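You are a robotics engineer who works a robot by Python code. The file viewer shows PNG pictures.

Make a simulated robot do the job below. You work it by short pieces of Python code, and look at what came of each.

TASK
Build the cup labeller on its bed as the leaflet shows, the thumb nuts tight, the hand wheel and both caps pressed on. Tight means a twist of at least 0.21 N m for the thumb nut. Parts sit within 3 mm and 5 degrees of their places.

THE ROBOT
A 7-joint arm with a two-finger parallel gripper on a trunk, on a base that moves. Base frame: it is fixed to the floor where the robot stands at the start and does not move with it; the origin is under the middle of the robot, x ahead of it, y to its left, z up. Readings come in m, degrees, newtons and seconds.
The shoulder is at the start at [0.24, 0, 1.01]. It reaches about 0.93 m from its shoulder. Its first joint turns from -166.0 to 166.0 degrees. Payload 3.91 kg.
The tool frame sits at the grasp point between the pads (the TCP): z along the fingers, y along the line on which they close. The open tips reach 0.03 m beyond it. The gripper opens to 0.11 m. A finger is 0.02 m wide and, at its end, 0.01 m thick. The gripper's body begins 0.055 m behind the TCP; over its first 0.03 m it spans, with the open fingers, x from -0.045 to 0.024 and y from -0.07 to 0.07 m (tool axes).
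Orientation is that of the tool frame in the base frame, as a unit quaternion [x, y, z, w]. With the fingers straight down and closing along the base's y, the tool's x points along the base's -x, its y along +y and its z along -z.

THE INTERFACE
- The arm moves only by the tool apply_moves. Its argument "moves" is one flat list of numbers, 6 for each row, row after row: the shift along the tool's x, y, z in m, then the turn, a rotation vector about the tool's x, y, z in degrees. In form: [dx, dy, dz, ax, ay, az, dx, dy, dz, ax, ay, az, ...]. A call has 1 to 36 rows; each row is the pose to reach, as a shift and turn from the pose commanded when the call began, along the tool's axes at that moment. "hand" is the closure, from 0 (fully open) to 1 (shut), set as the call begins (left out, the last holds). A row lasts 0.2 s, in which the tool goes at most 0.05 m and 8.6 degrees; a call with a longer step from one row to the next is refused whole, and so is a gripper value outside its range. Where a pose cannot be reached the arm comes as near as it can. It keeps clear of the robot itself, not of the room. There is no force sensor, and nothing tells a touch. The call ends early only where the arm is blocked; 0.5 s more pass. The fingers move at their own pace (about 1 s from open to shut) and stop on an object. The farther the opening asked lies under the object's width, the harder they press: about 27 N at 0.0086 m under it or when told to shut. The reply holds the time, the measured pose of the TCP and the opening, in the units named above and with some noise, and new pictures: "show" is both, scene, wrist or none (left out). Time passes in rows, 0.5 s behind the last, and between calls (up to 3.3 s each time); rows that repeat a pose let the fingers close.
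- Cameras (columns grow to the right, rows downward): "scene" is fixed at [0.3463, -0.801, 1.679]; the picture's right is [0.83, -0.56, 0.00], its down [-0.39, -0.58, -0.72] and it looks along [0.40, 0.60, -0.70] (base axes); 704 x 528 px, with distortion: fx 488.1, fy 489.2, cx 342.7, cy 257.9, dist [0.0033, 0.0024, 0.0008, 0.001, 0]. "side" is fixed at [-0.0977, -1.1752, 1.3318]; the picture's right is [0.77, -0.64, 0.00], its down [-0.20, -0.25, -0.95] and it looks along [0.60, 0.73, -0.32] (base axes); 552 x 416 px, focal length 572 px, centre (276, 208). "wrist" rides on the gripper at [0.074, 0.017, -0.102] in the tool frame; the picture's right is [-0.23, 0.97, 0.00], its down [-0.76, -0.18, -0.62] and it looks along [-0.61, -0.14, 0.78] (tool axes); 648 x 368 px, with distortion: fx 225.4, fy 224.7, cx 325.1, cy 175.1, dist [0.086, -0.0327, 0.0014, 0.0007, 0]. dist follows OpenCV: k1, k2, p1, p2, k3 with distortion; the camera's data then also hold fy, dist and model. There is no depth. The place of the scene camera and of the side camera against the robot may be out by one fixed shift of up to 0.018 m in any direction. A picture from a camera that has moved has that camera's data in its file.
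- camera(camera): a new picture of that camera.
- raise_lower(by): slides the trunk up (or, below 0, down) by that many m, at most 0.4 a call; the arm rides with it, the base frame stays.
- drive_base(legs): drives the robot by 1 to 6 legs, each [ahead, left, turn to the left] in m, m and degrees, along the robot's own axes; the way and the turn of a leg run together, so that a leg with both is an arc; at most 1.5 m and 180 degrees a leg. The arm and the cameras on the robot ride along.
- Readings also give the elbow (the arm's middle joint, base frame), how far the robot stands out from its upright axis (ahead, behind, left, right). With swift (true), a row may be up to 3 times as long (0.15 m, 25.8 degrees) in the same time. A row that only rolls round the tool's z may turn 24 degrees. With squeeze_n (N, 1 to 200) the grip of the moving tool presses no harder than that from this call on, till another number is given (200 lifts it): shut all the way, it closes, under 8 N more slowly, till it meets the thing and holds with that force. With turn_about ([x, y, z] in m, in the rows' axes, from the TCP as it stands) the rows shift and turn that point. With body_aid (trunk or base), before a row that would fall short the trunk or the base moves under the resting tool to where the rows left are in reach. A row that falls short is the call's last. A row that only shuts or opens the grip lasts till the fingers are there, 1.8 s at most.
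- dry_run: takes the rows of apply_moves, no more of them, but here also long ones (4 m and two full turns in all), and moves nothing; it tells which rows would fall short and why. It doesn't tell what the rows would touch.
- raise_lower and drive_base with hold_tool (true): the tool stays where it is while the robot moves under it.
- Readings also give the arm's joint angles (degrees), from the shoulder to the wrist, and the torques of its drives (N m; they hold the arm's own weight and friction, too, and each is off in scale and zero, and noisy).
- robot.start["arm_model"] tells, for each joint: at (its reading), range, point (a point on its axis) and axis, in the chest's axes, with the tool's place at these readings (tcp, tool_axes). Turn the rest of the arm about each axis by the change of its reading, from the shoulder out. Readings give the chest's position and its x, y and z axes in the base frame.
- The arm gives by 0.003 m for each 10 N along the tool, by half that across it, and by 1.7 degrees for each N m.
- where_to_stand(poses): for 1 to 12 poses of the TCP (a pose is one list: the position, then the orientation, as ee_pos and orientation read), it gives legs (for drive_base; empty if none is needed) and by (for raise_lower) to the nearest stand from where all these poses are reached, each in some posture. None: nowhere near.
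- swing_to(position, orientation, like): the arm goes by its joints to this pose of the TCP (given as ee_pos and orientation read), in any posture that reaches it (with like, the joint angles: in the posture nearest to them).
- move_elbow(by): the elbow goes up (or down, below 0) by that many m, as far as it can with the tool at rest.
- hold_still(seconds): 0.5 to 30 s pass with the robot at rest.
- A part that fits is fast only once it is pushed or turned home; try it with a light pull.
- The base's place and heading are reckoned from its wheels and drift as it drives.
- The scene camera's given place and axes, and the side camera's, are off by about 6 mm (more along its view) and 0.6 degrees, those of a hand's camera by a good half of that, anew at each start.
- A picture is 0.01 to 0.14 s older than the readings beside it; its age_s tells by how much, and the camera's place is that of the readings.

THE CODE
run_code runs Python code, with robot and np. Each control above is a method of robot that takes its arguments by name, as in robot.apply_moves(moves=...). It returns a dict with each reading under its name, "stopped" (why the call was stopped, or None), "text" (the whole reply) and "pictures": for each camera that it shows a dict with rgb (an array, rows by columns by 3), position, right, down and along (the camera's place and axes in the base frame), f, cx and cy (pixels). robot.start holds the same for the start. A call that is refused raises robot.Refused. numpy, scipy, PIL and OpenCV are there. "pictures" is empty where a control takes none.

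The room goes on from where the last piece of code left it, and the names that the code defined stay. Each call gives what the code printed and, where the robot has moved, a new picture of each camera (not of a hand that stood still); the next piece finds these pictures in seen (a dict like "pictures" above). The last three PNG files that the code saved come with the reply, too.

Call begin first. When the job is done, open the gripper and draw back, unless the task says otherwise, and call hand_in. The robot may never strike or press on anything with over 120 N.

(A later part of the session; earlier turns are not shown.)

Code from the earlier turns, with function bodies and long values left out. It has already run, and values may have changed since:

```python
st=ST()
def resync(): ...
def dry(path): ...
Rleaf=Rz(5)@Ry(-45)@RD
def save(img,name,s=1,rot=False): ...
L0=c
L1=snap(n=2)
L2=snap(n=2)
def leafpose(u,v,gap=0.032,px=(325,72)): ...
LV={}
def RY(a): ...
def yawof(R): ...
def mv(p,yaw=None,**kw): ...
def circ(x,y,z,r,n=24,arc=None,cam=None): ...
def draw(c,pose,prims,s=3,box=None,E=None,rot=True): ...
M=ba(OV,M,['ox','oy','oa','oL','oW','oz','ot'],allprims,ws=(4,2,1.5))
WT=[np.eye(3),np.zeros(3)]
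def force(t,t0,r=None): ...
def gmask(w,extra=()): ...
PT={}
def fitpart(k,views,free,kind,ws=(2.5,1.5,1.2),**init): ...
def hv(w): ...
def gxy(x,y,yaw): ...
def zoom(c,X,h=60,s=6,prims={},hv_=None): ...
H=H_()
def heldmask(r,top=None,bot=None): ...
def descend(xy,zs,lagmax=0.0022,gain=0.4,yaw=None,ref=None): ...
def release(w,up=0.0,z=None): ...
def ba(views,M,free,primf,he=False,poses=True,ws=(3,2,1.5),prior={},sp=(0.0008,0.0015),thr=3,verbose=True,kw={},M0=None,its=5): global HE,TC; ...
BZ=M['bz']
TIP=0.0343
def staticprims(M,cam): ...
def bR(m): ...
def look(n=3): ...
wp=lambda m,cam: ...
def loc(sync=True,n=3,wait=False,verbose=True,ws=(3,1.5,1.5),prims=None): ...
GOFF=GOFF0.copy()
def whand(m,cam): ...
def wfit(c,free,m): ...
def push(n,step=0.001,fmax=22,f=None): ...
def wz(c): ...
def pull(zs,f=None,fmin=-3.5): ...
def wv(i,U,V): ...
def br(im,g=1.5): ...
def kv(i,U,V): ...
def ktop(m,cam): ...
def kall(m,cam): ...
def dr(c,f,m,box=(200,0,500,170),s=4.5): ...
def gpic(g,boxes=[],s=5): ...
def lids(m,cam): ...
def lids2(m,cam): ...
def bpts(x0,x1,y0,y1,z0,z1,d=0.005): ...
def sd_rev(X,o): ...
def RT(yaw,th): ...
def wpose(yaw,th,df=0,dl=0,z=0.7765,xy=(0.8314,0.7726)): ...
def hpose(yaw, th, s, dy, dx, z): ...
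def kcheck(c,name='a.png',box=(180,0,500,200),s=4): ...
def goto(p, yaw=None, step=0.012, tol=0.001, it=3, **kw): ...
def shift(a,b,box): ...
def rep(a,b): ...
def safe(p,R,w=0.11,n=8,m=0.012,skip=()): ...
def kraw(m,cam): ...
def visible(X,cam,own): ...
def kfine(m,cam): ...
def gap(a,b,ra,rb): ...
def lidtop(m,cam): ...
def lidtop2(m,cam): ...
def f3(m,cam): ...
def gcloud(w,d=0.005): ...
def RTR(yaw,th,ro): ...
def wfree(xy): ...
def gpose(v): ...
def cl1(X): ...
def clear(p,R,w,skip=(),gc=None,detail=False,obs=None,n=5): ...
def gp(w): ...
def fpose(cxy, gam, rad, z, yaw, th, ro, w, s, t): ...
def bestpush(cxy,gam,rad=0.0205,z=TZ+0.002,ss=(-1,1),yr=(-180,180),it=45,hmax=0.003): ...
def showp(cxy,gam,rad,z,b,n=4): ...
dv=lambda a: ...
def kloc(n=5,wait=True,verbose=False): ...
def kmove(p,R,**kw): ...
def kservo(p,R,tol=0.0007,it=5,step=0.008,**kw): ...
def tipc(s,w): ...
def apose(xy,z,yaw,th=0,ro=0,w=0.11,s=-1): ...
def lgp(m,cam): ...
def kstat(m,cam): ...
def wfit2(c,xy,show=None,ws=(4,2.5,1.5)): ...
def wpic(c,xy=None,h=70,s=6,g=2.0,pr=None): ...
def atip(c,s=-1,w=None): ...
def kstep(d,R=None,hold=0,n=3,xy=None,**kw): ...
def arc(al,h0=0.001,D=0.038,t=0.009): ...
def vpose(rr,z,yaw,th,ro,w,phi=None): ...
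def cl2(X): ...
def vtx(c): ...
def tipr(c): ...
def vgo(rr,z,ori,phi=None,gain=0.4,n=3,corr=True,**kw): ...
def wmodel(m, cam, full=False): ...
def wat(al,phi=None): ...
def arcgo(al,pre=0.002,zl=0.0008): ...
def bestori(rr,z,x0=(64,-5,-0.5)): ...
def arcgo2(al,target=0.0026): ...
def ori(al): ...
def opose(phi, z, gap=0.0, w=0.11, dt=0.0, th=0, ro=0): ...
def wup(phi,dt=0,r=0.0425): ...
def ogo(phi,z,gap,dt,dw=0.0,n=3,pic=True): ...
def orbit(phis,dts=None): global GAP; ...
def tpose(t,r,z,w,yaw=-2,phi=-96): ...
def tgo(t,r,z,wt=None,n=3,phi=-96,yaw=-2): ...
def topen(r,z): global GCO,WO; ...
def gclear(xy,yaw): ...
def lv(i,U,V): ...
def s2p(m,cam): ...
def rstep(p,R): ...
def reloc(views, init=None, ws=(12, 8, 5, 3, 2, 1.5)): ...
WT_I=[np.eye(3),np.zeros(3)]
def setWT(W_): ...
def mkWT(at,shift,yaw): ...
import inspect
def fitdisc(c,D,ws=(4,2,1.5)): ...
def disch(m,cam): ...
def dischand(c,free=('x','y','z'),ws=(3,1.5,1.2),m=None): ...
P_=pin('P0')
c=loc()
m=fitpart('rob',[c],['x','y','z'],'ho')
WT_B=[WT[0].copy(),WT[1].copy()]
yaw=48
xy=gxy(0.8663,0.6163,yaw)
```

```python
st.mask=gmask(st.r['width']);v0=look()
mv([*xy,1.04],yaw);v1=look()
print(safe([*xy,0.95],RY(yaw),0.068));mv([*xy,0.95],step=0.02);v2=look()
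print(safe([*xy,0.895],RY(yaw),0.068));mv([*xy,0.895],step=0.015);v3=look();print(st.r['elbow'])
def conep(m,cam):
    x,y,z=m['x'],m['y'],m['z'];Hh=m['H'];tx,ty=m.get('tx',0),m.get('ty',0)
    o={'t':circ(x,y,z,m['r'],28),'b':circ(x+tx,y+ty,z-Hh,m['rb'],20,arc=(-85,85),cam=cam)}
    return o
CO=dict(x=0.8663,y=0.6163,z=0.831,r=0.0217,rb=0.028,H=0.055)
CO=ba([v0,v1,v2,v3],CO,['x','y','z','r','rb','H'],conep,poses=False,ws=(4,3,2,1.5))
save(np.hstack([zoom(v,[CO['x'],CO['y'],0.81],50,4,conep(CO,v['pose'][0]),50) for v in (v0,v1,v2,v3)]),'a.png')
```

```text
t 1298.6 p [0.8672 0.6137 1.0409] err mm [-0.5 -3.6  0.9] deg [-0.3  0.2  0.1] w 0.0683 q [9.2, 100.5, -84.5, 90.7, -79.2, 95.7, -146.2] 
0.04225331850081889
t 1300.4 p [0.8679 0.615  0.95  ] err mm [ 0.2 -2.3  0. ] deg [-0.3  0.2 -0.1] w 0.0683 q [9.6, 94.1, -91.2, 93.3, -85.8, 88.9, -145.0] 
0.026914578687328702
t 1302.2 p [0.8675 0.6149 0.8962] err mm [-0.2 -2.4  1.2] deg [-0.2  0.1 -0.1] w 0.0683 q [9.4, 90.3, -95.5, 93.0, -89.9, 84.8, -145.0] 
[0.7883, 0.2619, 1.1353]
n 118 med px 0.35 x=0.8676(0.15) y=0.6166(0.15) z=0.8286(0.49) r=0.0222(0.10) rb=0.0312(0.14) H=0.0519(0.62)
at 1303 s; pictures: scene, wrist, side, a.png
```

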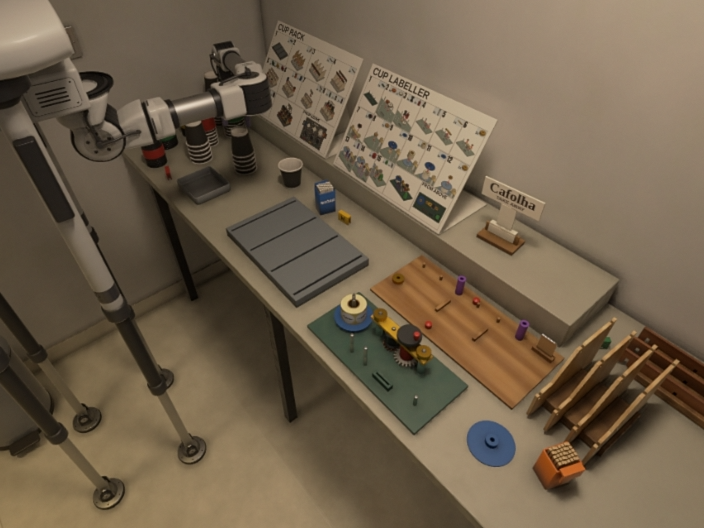

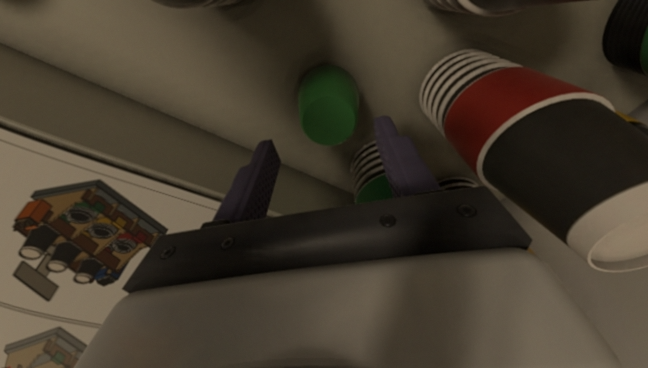

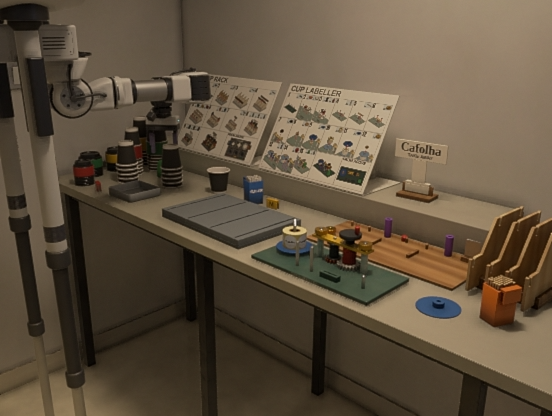

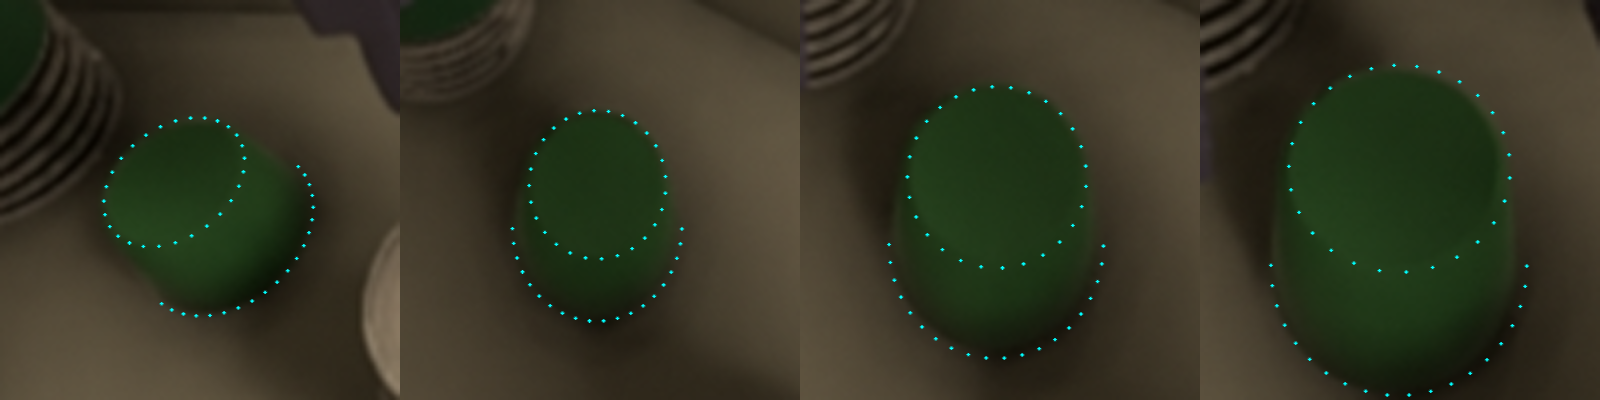

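```python
m=ba([v3],CO,['x','y','r'],lambda m,cam:{'t':conep(m,cam)['t']},poses=False,ws=(3,2,1.5),thr=1.5)
xy=gxy(m['x'],m['y'],yaw);t0=np.array(st.r['joint torques'])
print(safe([*xy,0.842],RY(yaw),0.068,skip=('co',)))
c=goto([*xy,0.868],step=0.01);m=ba([c],m,['x','y'],lambda m,cam:{'t':conep(m,cam)['t']},poses=False,ws=(3,2,1.5),thr=1.5);xy=gxy(m['x'],m['y'],yaw)
c=goto([*xy,0.809+TIP],step=0.007);m=ba([c],m,['x','y'],lambda m,cam:{'t':conep(m,cam)['t']},poses=False,ws=(3,2,1.5),thr=1.5)
print(c['tool'][0]-[*gxy(m['x'],m['y'],yaw),0.809+TIP],force(st.r['joint torques'],t0)[:3])
save(zoom(c,[m['x'],m['y'],0.81],70,5,conep(m,c['pose'][0]),65),'a.png')
```

```text
n 21 med px 0.19 x=0.8668(0.10) y=0.6175(0.12) r=0.0212(0.07)
0.018127149251528495
goto [0.8674 0.6202 0.8691] err [-0.7  1.7  1.1]
n 23 med px 0.23 x=0.8673(0.09) y=0.6185(0.08)
goto [0.8682 0.6187 0.8432] err [-0.6 -0.7 -0.1]
n 25 med px 0.13 x=0.8672(0.07) y=0.6172(0.07)
[-0.0005  0.0006 -0.0001] [0.9911 0.5879 0.3301]
at 1309 s; pictures: scene, wrist, side, a.png
```

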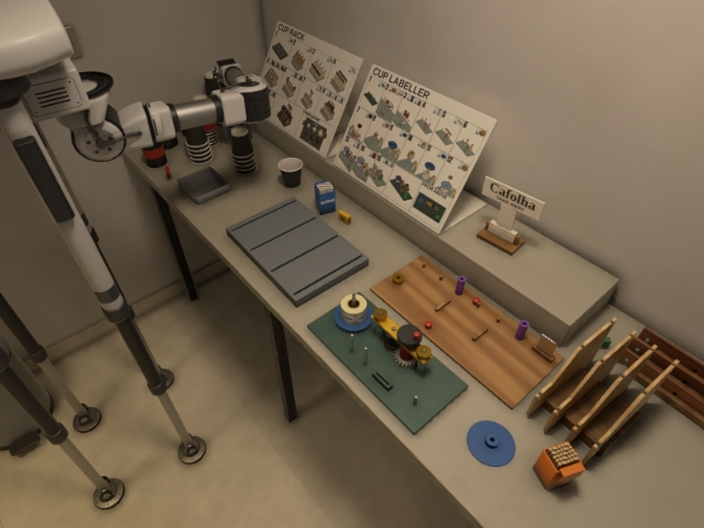

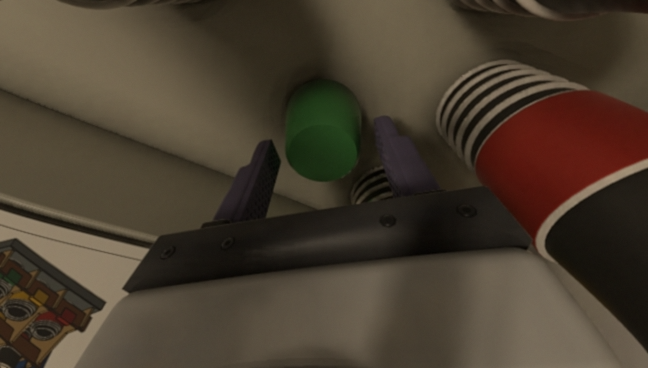

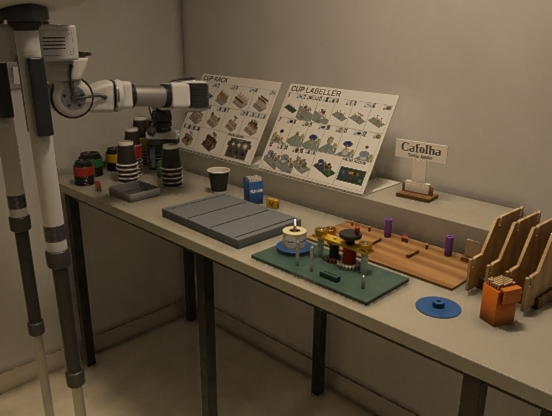

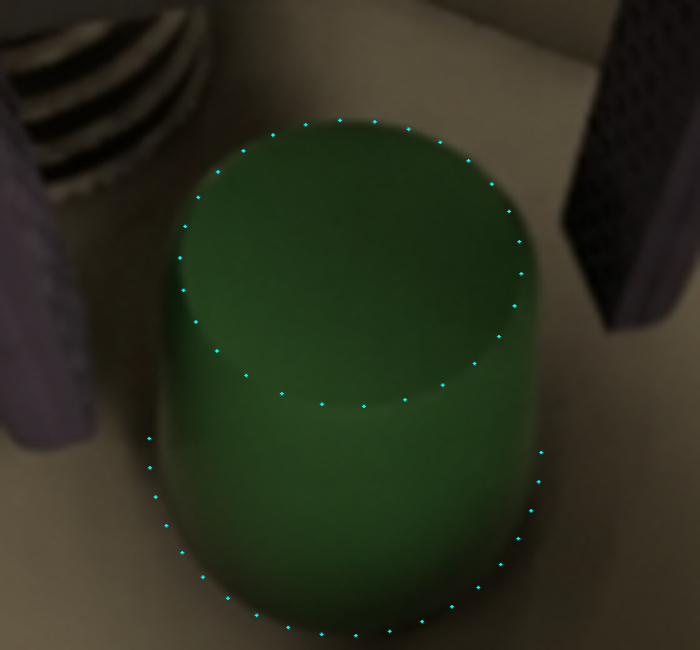

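```python
c0=c
mv(st.p,hand=1,hold=5,quiet=True);st.mask=gmask(st.r['width']);c1=look();print('w',st.r['width'],c1['tool'][0]);t0=np.array(st.r['joint torques'])
mv(st.p+[0,0,0.004],step=0.004,quiet=True);c2=look();print(c2['tool'][0],force(st.r['joint torques'],t0)[:3])
mv(st.p+[0,0,0.018],step=0.006,quiet=True);c3=look();print('w',st.r['width'],c3['tool'][0],force(st.r['joint torques'],t0)[:3])
save(np.hstack([draw(v,v['pose'],{},4,box=(260,60,390,200)) for v in (c0,c1,c3)]),'a.png')
```

```text
w 0.0506 [0.8682 0.6188 0.8432]
[0.8676 0.6196 0.8464] [ 0.0132  0.1521 -0.7164]
w 0.0506 [0.8677 0.6193 0.8657] [-0.7005 -0.3004 -0.9311]
at 1314 s; pictures: scene, wrist, side, a.png
```

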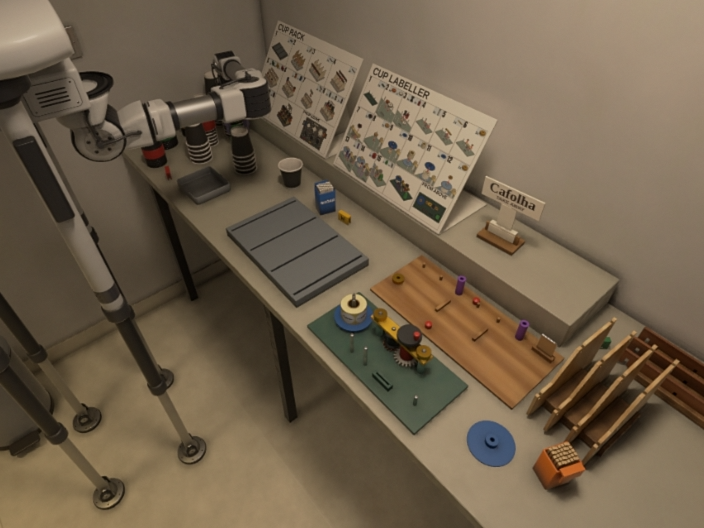

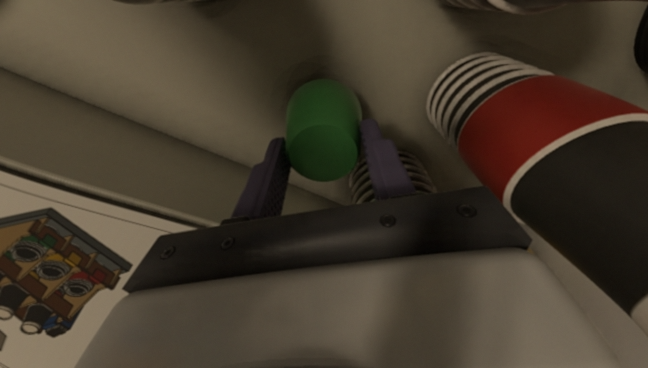

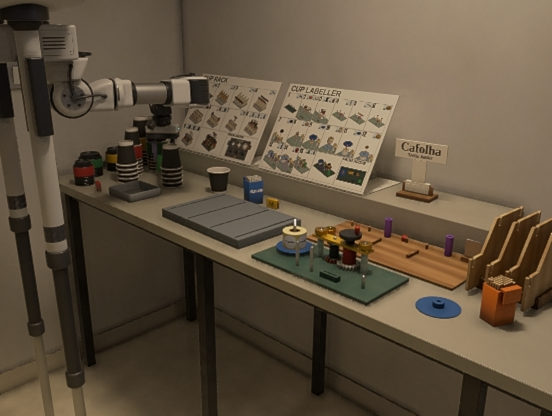

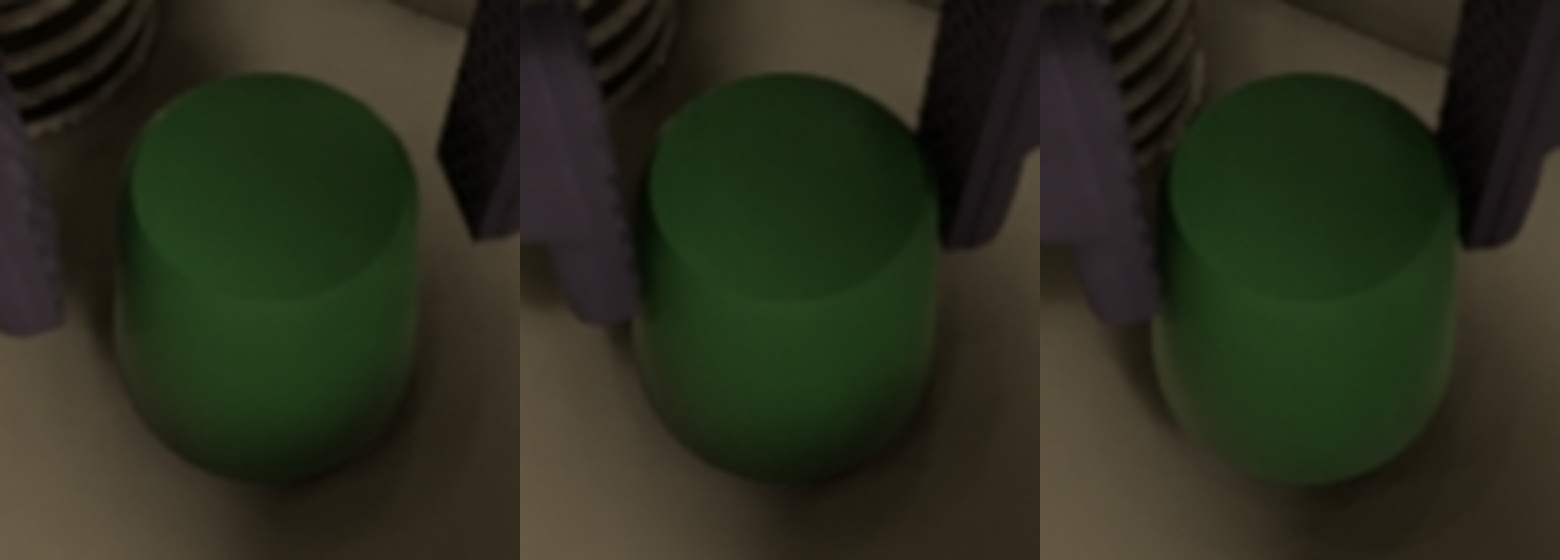

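```python
H.k='co';H.dz=0.8432-0.8286;H.h=0.0526;H.off=np.array([GOFF[0],0,H.dz]);heldmask(0.031)
mv([st.p[0],st.p[1],1.07],step=0.015);mv([0.85,0.42,1.07],20,step=0.025,quiet=True);mv([0.86,0.2,1.05],-10,step=0.025,quiet=True)
setWT(WT_B)
mv([0.945,-0.06,0.98],-35,step=0.025);c=loc(ws=(5,3,1.5,1.5))
mv([0.955,-0.062,0.875],step=0.015);c=loc()
```

```text
t 1317.1 p [0.8675 0.6195 1.0692] err mm [-1.2  0.  -0.8] deg [-0.2  0.2 -0.1] w 0.0506 q [8.2, 103.2, -83.3, 88.5, -76.7, 97.2, -146.7] 
t 1324.5 p [ 0.9474 -0.0599  0.9805] err mm [2.4 0.1 0.5] deg [ 0.1 -0.1  0.1] w 0.0506 q [69.1, 93.3, -86.9, 70.1, -87.8, 94.0, -144.8] 
loc [ 0.9474 -0.0606  0.98  ] vs cmd mm [ 2.4  -0.64  0.05] deg [0.34 0.07 0.14] n 202 med 0.15 sd [0.27 0.2  0.29] d [-0.8 -1.1  1.1]
t 1326.6 p [ 0.9545 -0.0623  0.8733] err mm [-0.5 -0.3 -1.7] deg [-0.5 -0.1  0.1] w 0.0506 q [67.7, 85.7, -92.9, 67.9, -93.4, 85.5, -145.6] 
loc [ 0.9542 -0.0629  0.8745] vs cmd mm [-0.76 -0.85 -0.51] deg [-0.43 -0.2   0.14] n 113 med 0.14 sd [0.26 0.22 0.32] d [-0.7 -0.1  0.9]
at 1327 s; pictures: scene, wrist, side
```

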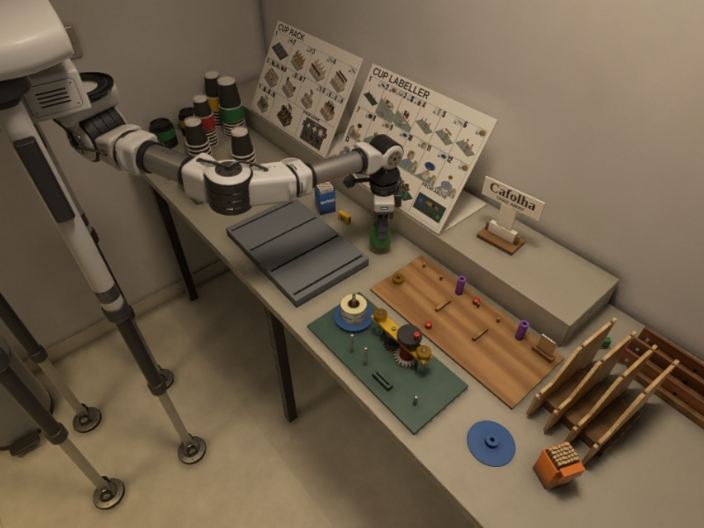

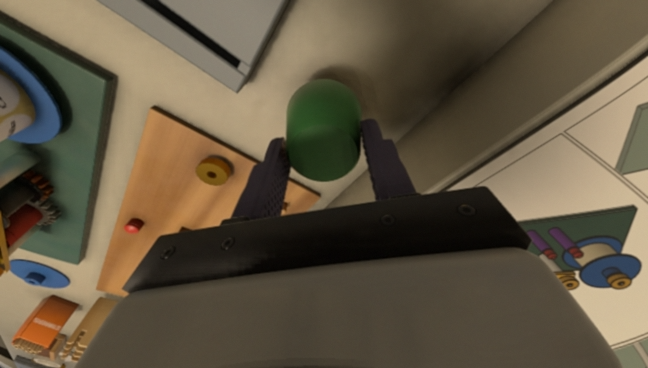

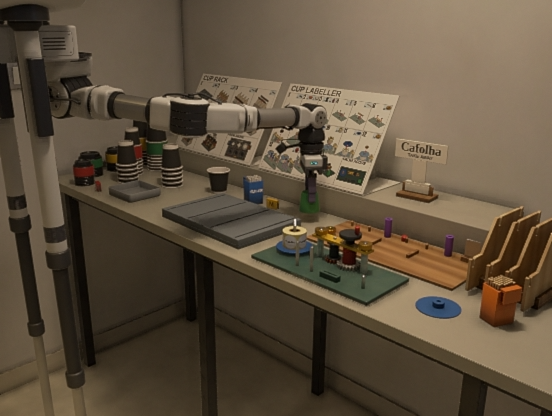

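```python
mv([0.955,-0.062,0.85],step=0.008,quiet=True);st.c=loc()
ok=descend(np.array([0.954,-0.061]),0.776+np.array([0.004,0.002,0.0005,-0.001,-0.002,-0.003]),lagmax=0.002,gain=0,ref=0.776)
release(0.072,z=0.93);c=loc();CO.update(x=0.954,y=-0.061,z=0.8286)
vco=[c]
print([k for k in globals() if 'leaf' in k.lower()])
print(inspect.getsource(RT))
```

```text
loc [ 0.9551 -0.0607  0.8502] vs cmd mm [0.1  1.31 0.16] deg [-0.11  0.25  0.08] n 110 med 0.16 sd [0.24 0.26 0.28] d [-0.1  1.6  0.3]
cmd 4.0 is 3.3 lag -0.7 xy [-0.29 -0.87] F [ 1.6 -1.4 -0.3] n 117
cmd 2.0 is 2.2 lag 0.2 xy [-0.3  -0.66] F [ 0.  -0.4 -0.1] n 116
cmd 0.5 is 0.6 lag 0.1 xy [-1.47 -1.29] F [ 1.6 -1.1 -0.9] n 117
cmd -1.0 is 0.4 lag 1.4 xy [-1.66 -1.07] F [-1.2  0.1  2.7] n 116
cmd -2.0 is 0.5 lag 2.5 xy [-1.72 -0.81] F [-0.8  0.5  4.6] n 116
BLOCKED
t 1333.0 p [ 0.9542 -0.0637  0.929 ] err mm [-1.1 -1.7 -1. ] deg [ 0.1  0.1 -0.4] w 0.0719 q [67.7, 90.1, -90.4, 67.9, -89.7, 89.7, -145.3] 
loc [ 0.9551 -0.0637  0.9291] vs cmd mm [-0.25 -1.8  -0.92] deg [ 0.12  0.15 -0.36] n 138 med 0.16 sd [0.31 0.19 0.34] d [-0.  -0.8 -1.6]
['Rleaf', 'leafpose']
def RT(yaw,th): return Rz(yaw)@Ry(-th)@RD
at 1333 s; pictures: scene, wrist, side
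```

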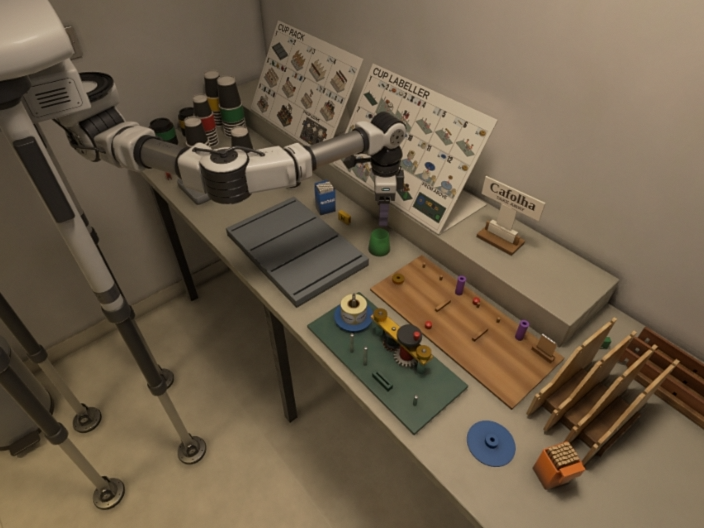

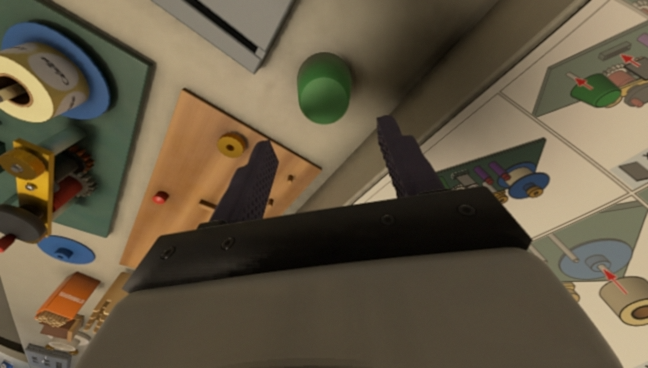

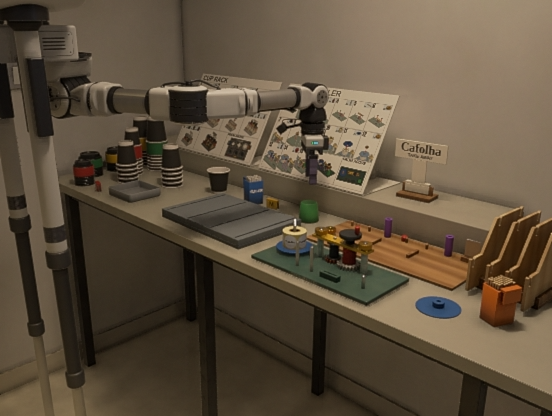

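```python
import os,glob
print(os.getcwd());print(sorted((round(os.path.getmtime(f)-os.path.getmtime('a.png')),f) for f in glob.glob('*.png')))
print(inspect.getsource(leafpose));print(Rleaf)
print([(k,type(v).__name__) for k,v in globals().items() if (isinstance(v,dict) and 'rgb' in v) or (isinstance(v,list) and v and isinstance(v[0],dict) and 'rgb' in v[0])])
```

```text
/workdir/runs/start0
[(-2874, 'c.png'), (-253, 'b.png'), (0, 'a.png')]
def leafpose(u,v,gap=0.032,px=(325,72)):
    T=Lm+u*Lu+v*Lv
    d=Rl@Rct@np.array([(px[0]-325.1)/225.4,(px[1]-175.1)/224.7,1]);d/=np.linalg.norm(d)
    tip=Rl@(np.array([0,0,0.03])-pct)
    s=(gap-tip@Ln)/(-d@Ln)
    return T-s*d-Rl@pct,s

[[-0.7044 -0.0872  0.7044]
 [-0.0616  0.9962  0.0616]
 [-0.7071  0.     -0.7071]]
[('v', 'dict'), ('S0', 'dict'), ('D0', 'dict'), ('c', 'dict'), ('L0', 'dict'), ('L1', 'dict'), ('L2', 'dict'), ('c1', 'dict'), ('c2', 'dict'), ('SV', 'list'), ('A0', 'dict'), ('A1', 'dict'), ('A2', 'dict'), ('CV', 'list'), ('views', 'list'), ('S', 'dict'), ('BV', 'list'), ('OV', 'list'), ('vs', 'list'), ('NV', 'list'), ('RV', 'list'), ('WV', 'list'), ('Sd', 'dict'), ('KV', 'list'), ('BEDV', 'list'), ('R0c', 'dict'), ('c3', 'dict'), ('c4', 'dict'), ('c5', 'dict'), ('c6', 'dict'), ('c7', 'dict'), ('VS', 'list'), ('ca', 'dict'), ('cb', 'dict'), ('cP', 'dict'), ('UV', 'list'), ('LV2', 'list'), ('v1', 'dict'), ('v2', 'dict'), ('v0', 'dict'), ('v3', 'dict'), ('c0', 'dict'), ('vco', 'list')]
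at 1333 s; pictures: none, as the robot has not moved
```

```python
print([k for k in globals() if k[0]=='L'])
for k in ('LV','LS','LP'):
    if k in globals(): print(k,type(globals()[k]), len(globals()[k]))
save(np.vstack([v['rgb'][:230][::-1,::-1] for v in (L0,L1,L2)]),'a.png',2)
```

```text
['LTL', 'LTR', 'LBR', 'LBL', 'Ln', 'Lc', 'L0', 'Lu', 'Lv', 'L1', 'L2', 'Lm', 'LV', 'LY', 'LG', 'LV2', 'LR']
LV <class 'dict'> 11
at 1333 s; pictures: a.png
```

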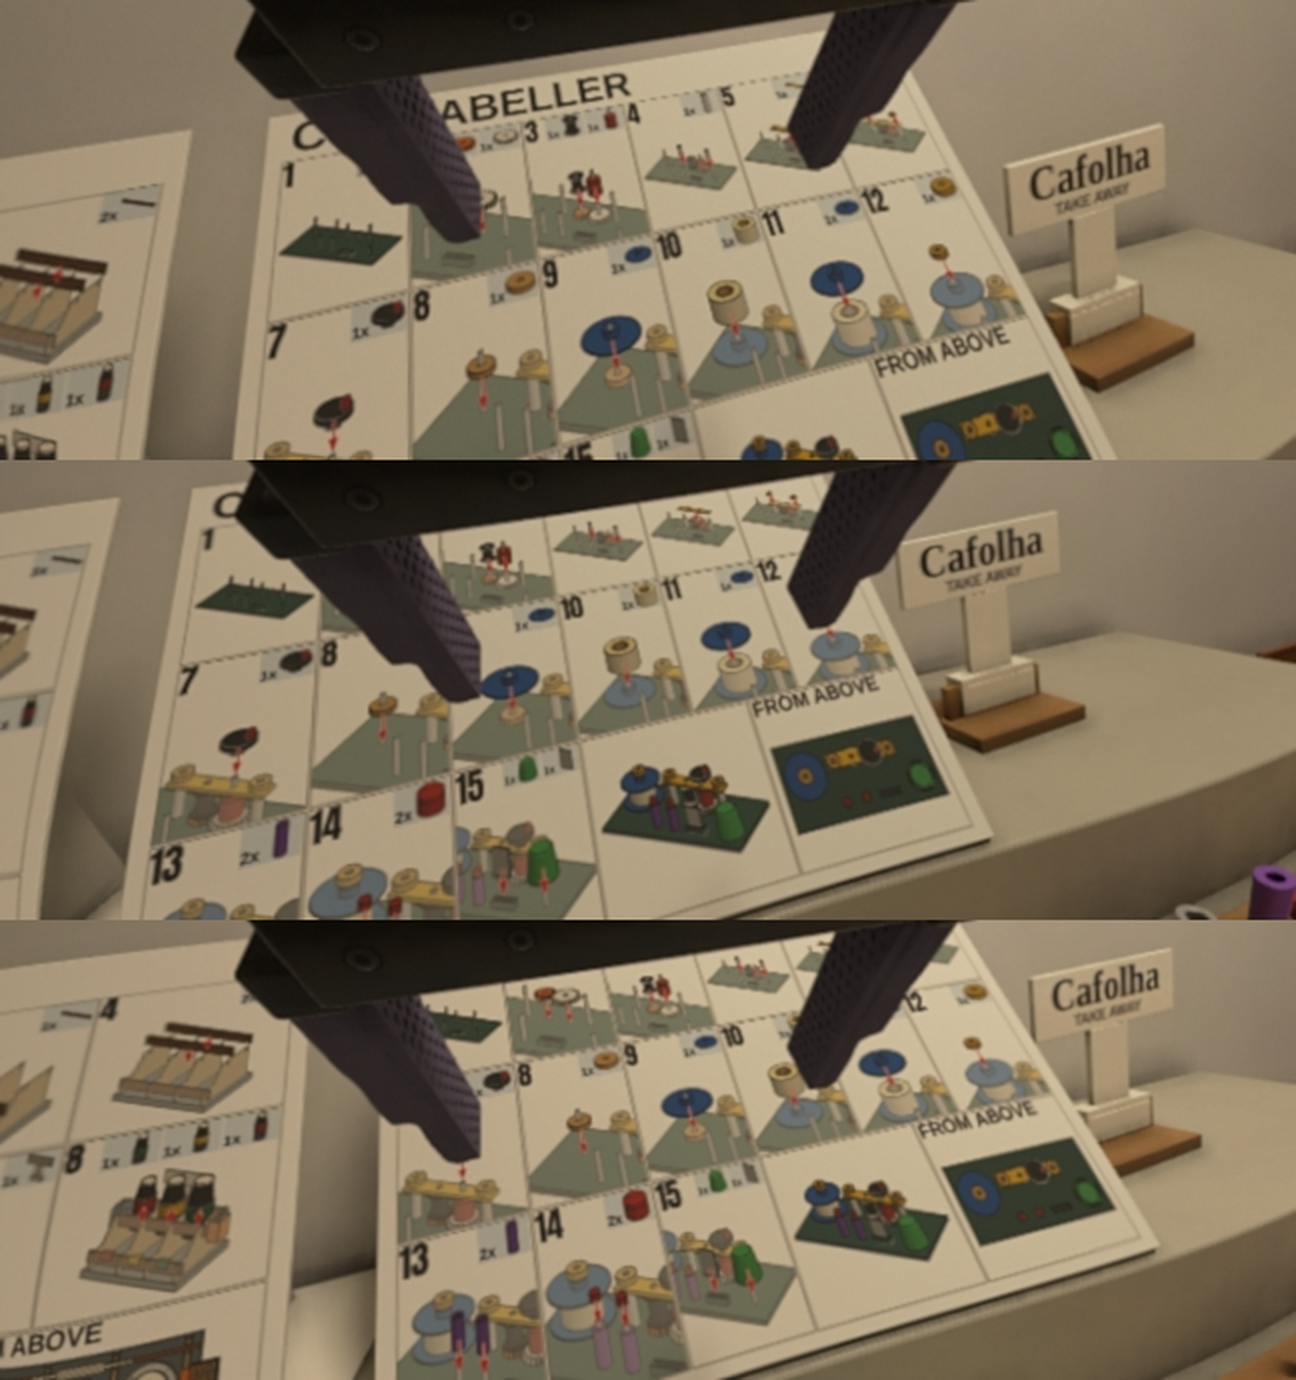

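```python
print(list(LV.keys()))
ks=list(LV.keys())
def lv(k):
    v=LV[k];v=v if isinstance(v,dict) else v[0]
    return v['rgb'][0:190,190:470][::-1,::-1]
ims=[lv(k) for k in ks]
while len(ims)%4: ims.append(np.zeros_like(ims[0]))
save(np.vstack([np.hstack(ims[i:i+4]) for i in range(0,len(ims),4)]),'a.png',1.6)
```

```text
[(-0.138, -0.105), (-0.005, -0.105), (0.128, -0.105), (0.128, -0.018), (-0.005, -0.018), (-0.138, -0.018), (-0.138, 0.068), (-0.02, 0.068), (0.05, 0.068), (0.14, 0.068), (-0.03, 0.068)]
at 1333 s; pictures: a.png
```

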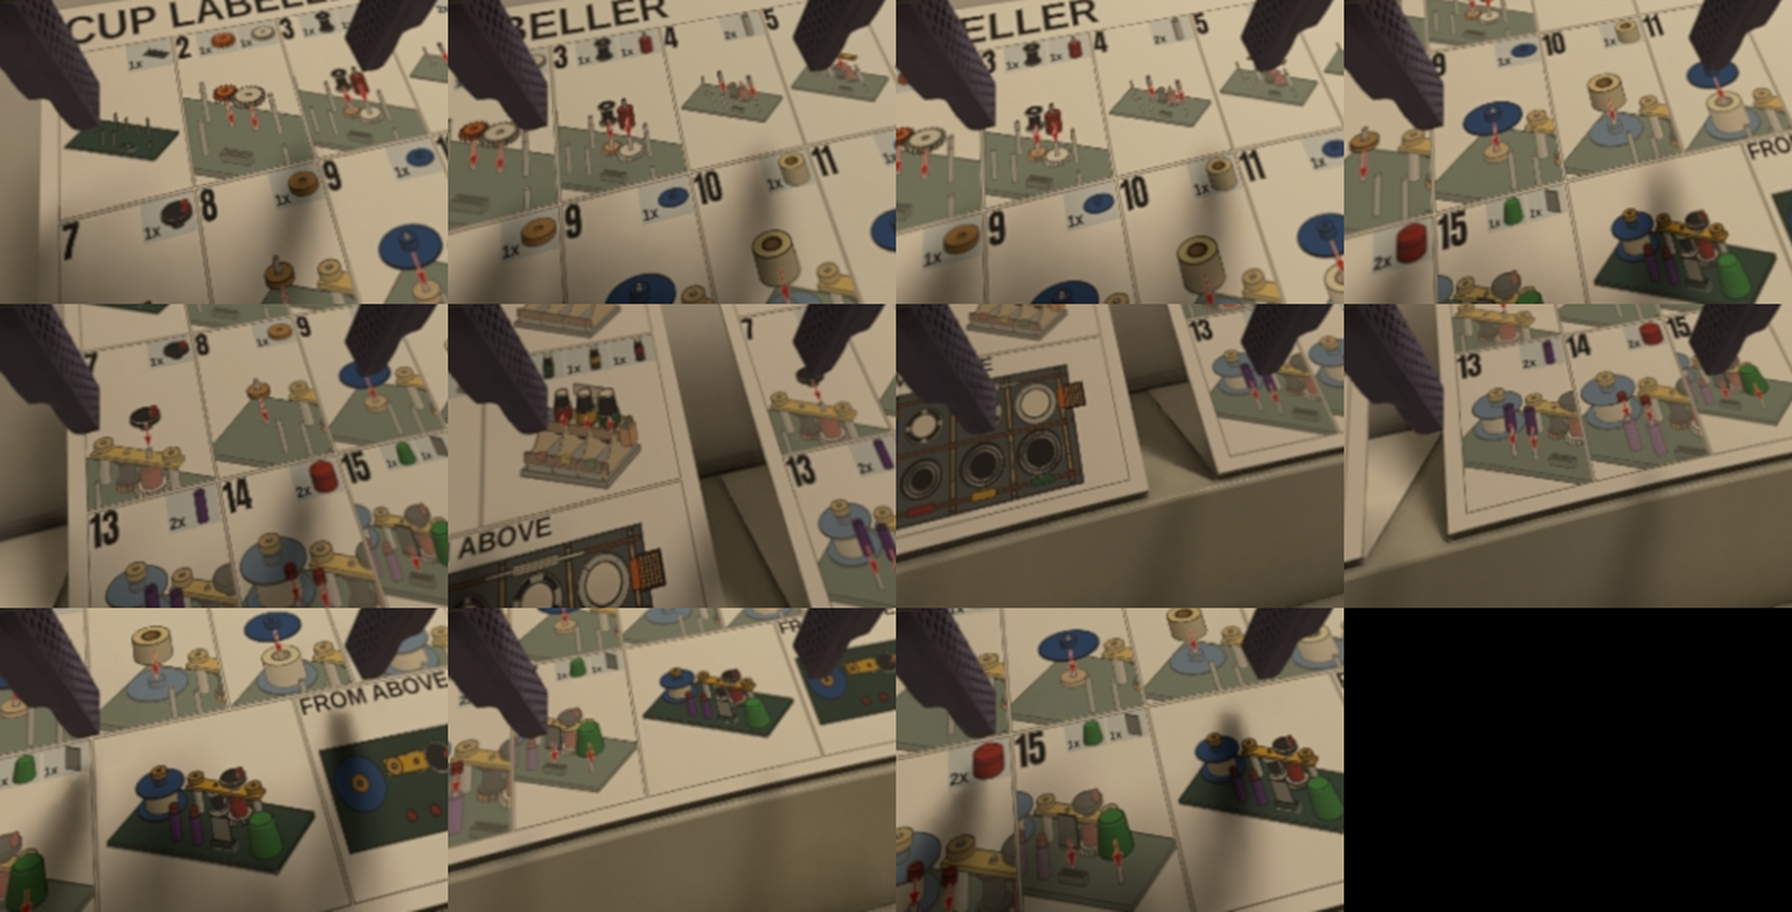

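```python
mv([0.94,-0.06,1.02],quiet=True);mv([0.77,0.28,1.02],-84,hand=hv(0.05));print(st.r['robot x, y, heading'],st.r['stands out'],st.r['elbow'])
r=robot.drive_base(legs=[[-0.025,-0.55,0]]);st.r=r;print(r['text']);resync();st.yaw=yawof(st.R)
```

```text
t 1336.9 p [0.77   0.279  1.0162] err mm [-0.  -1.  -3.8] deg [-0.2 -0.3  0.3] w 0.0497 q [71.1, 102.4, -80.1, 133.9, -74.5, 88.4, -33.5] 
[0.1858, 0.293, -0.6] [0.636, 0.34, 0.34, 0.389] [0.5716, -0.0315, 1.2228]
t: 1341.8
ee_pos: [0.7441, -0.2768, 1.0177]
orientation: [0.663, 0.749, 0.0, 0.002]
width: 0.0497
joint angles: [71.1, 102.4, -80.0, 133.9, -74.5, 88.4, -33.6]
joint torques: [0.15, 11.93, 6.22, -1.87, -0.2, -0.03, -0.04]
elbow: [0.5515, -0.5832, 1.2212]
trunk travel left (down, up): [-0.653, 0.029]
robot x, y, heading: [0.165, -0.2594, -0.6]
stands out: [0.635, 0.34, 0.34, 0.388]
chest position: [0.3076, -0.262, 1.1388]
chest axes: [[1.0, -0.0047, 0.0002], [0.0047, 1.0, -0.0003], [-0.0002, 0.0003, 1.0]]
at 1342 s; pictures: scene, wrist, side
```

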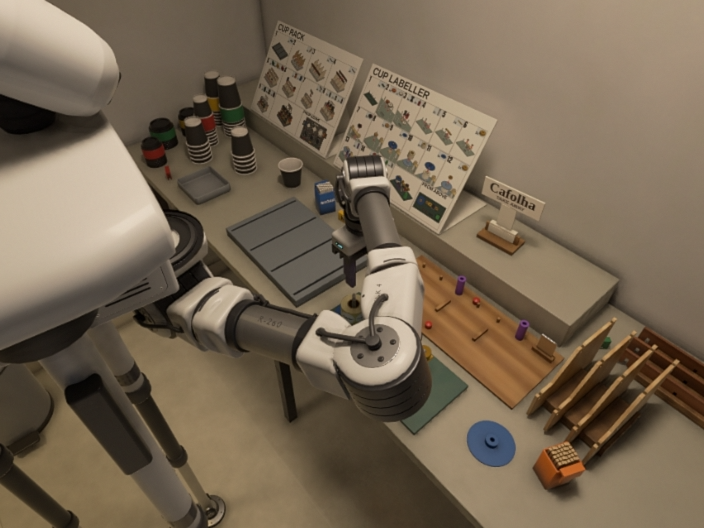

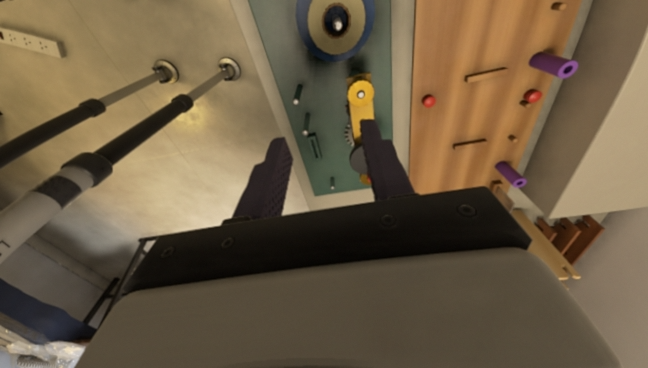

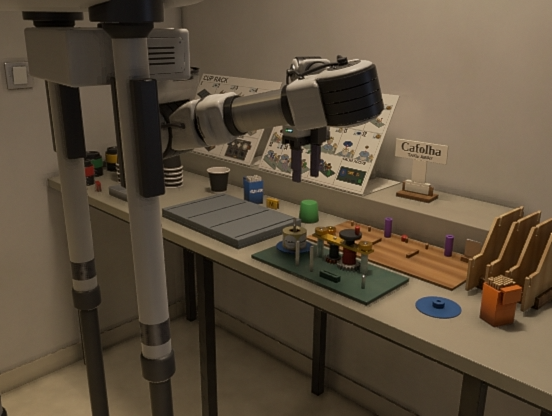

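```python
st.mask=gmask(st.r['width']);RVs=[look()]
mv([0.76,-0.33,0.97],-84,quiet=True);RVs.append(look())
mv([0.78,-0.44,0.97],-84,quiet=True);RVs.append(look())
Ws=reloc(RVs)
save(np.vstack([draw(w[3],w[3]['pose'],staticprims(M,w[3]['pose'][0]),2) for w in Ws]),'a.png')
```

```text
n 146 med 0.48 shift at cam [-14.9  13.3   4.2] rot [-0.98 -0.66 -1.03]
n 183 med 0.61 shift at cam [-17.5  -1.9   2.5] rot [ 0.28 -1.04  0.99]
n 68 med 0.53 shift at cam [-23.9  10.6   9.1] rot [-0.88 -1.1   1.29]
at 1346 s; pictures: scene, wrist, side, a.png
```

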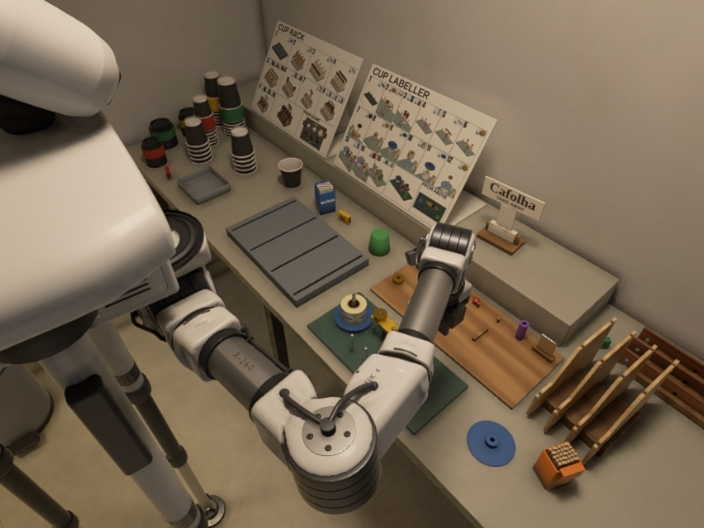

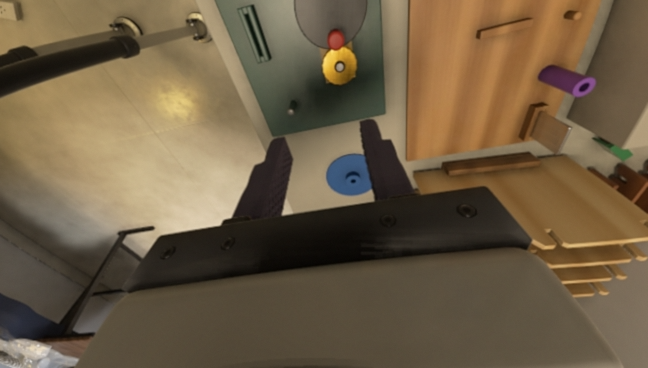

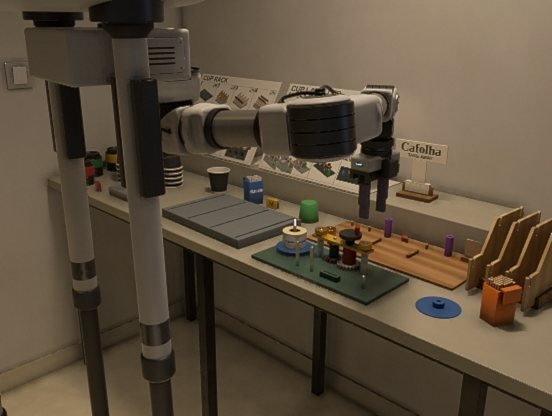

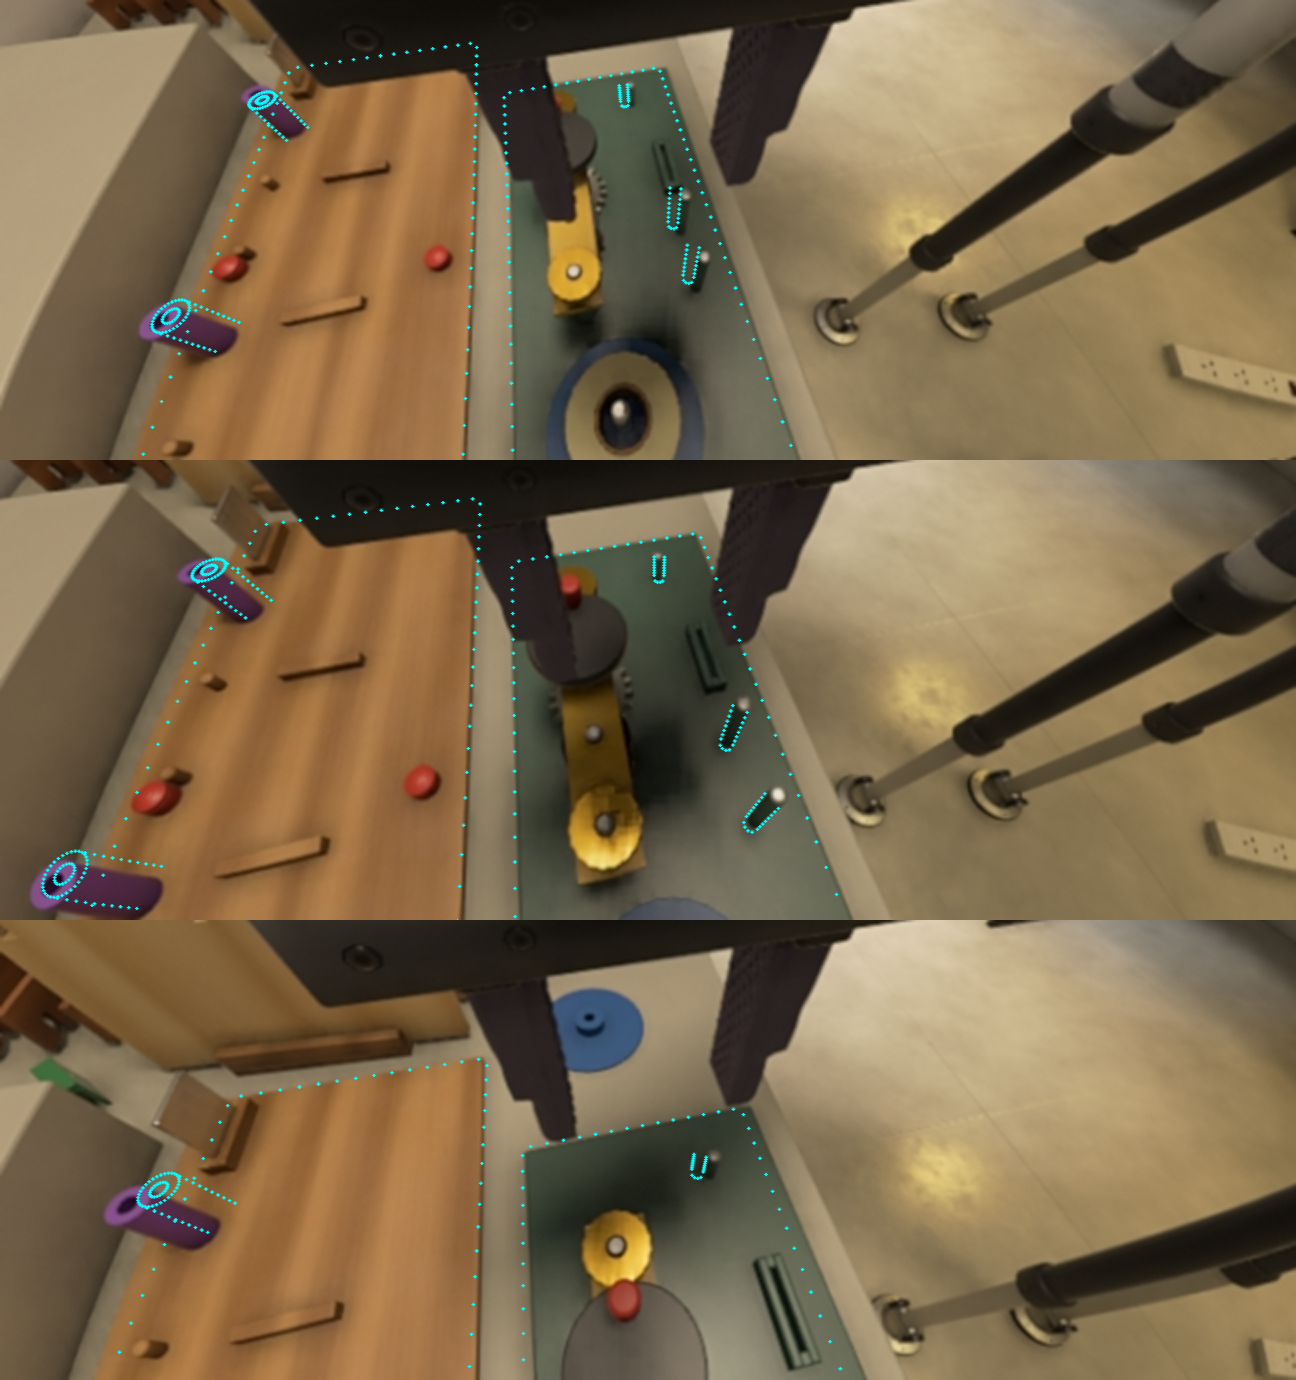

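```python
import io,contextlib
def score(W_,views):
    s=0
    for c in views:
        v={k:c[k] for k in c if k not in('pose','d','E','tool')};v['WT']=W_
        ba([v],M,[],staticprims,ws=(3,2,1.5),sp=(0.003,0.004),verbose=False,its=3);s+=ba.n/(1+(ba.med/0.25)**2)
    return s
res=[]
for dx in (-0.008,-0.012,-0.016,-0.020):
  for dy in (-0.012,-0.006,0,0.006):
    W_=mkWT([0.78,-0.35,0.8],[dx,dy,0],0.0);res.append((score(W_,RVs[:2]),dx,dy))
res.sort(reverse=True);print(res[:5])
W_=mkWT([0.78,-0.35,0.8],[res[0][1],res[0][2],0],0.0)
Ws=reloc(RVs,init=W_,ws=(4,3,2,2,1.5,1.5))
save(np.vstack([draw(w[3],w[3]['pose'],staticprims(M,w[3]['pose'][0]),2) for w in Ws]),'a.png')
```

```text
[(np.float64(371.70410872402226), -0.012, 0), (np.float64(369.6996337197999), -0.008, 0), (np.float64(284.1410900977474), -0.008, -0.006), (np.float64(184.90162303976356), -0.012, -0.006), (np.float64(127.27240923705645), -0.012, 0.006)]
n 239 med 0.14 shift at cam [-8.2 -0.5 -1.2] rot [-0.08  0.04 -0.4 ]
n 264 med 0.15 shift at cam [-9.1 -0.8  0.9] rot [ 0.06  0.03 -0.29]
n 156 med 0.16 shift at cam [-10.2  -0.2  -1.9] rot [-0.16 -0.08 -0.33]
at 1346 s; pictures: a.png
```

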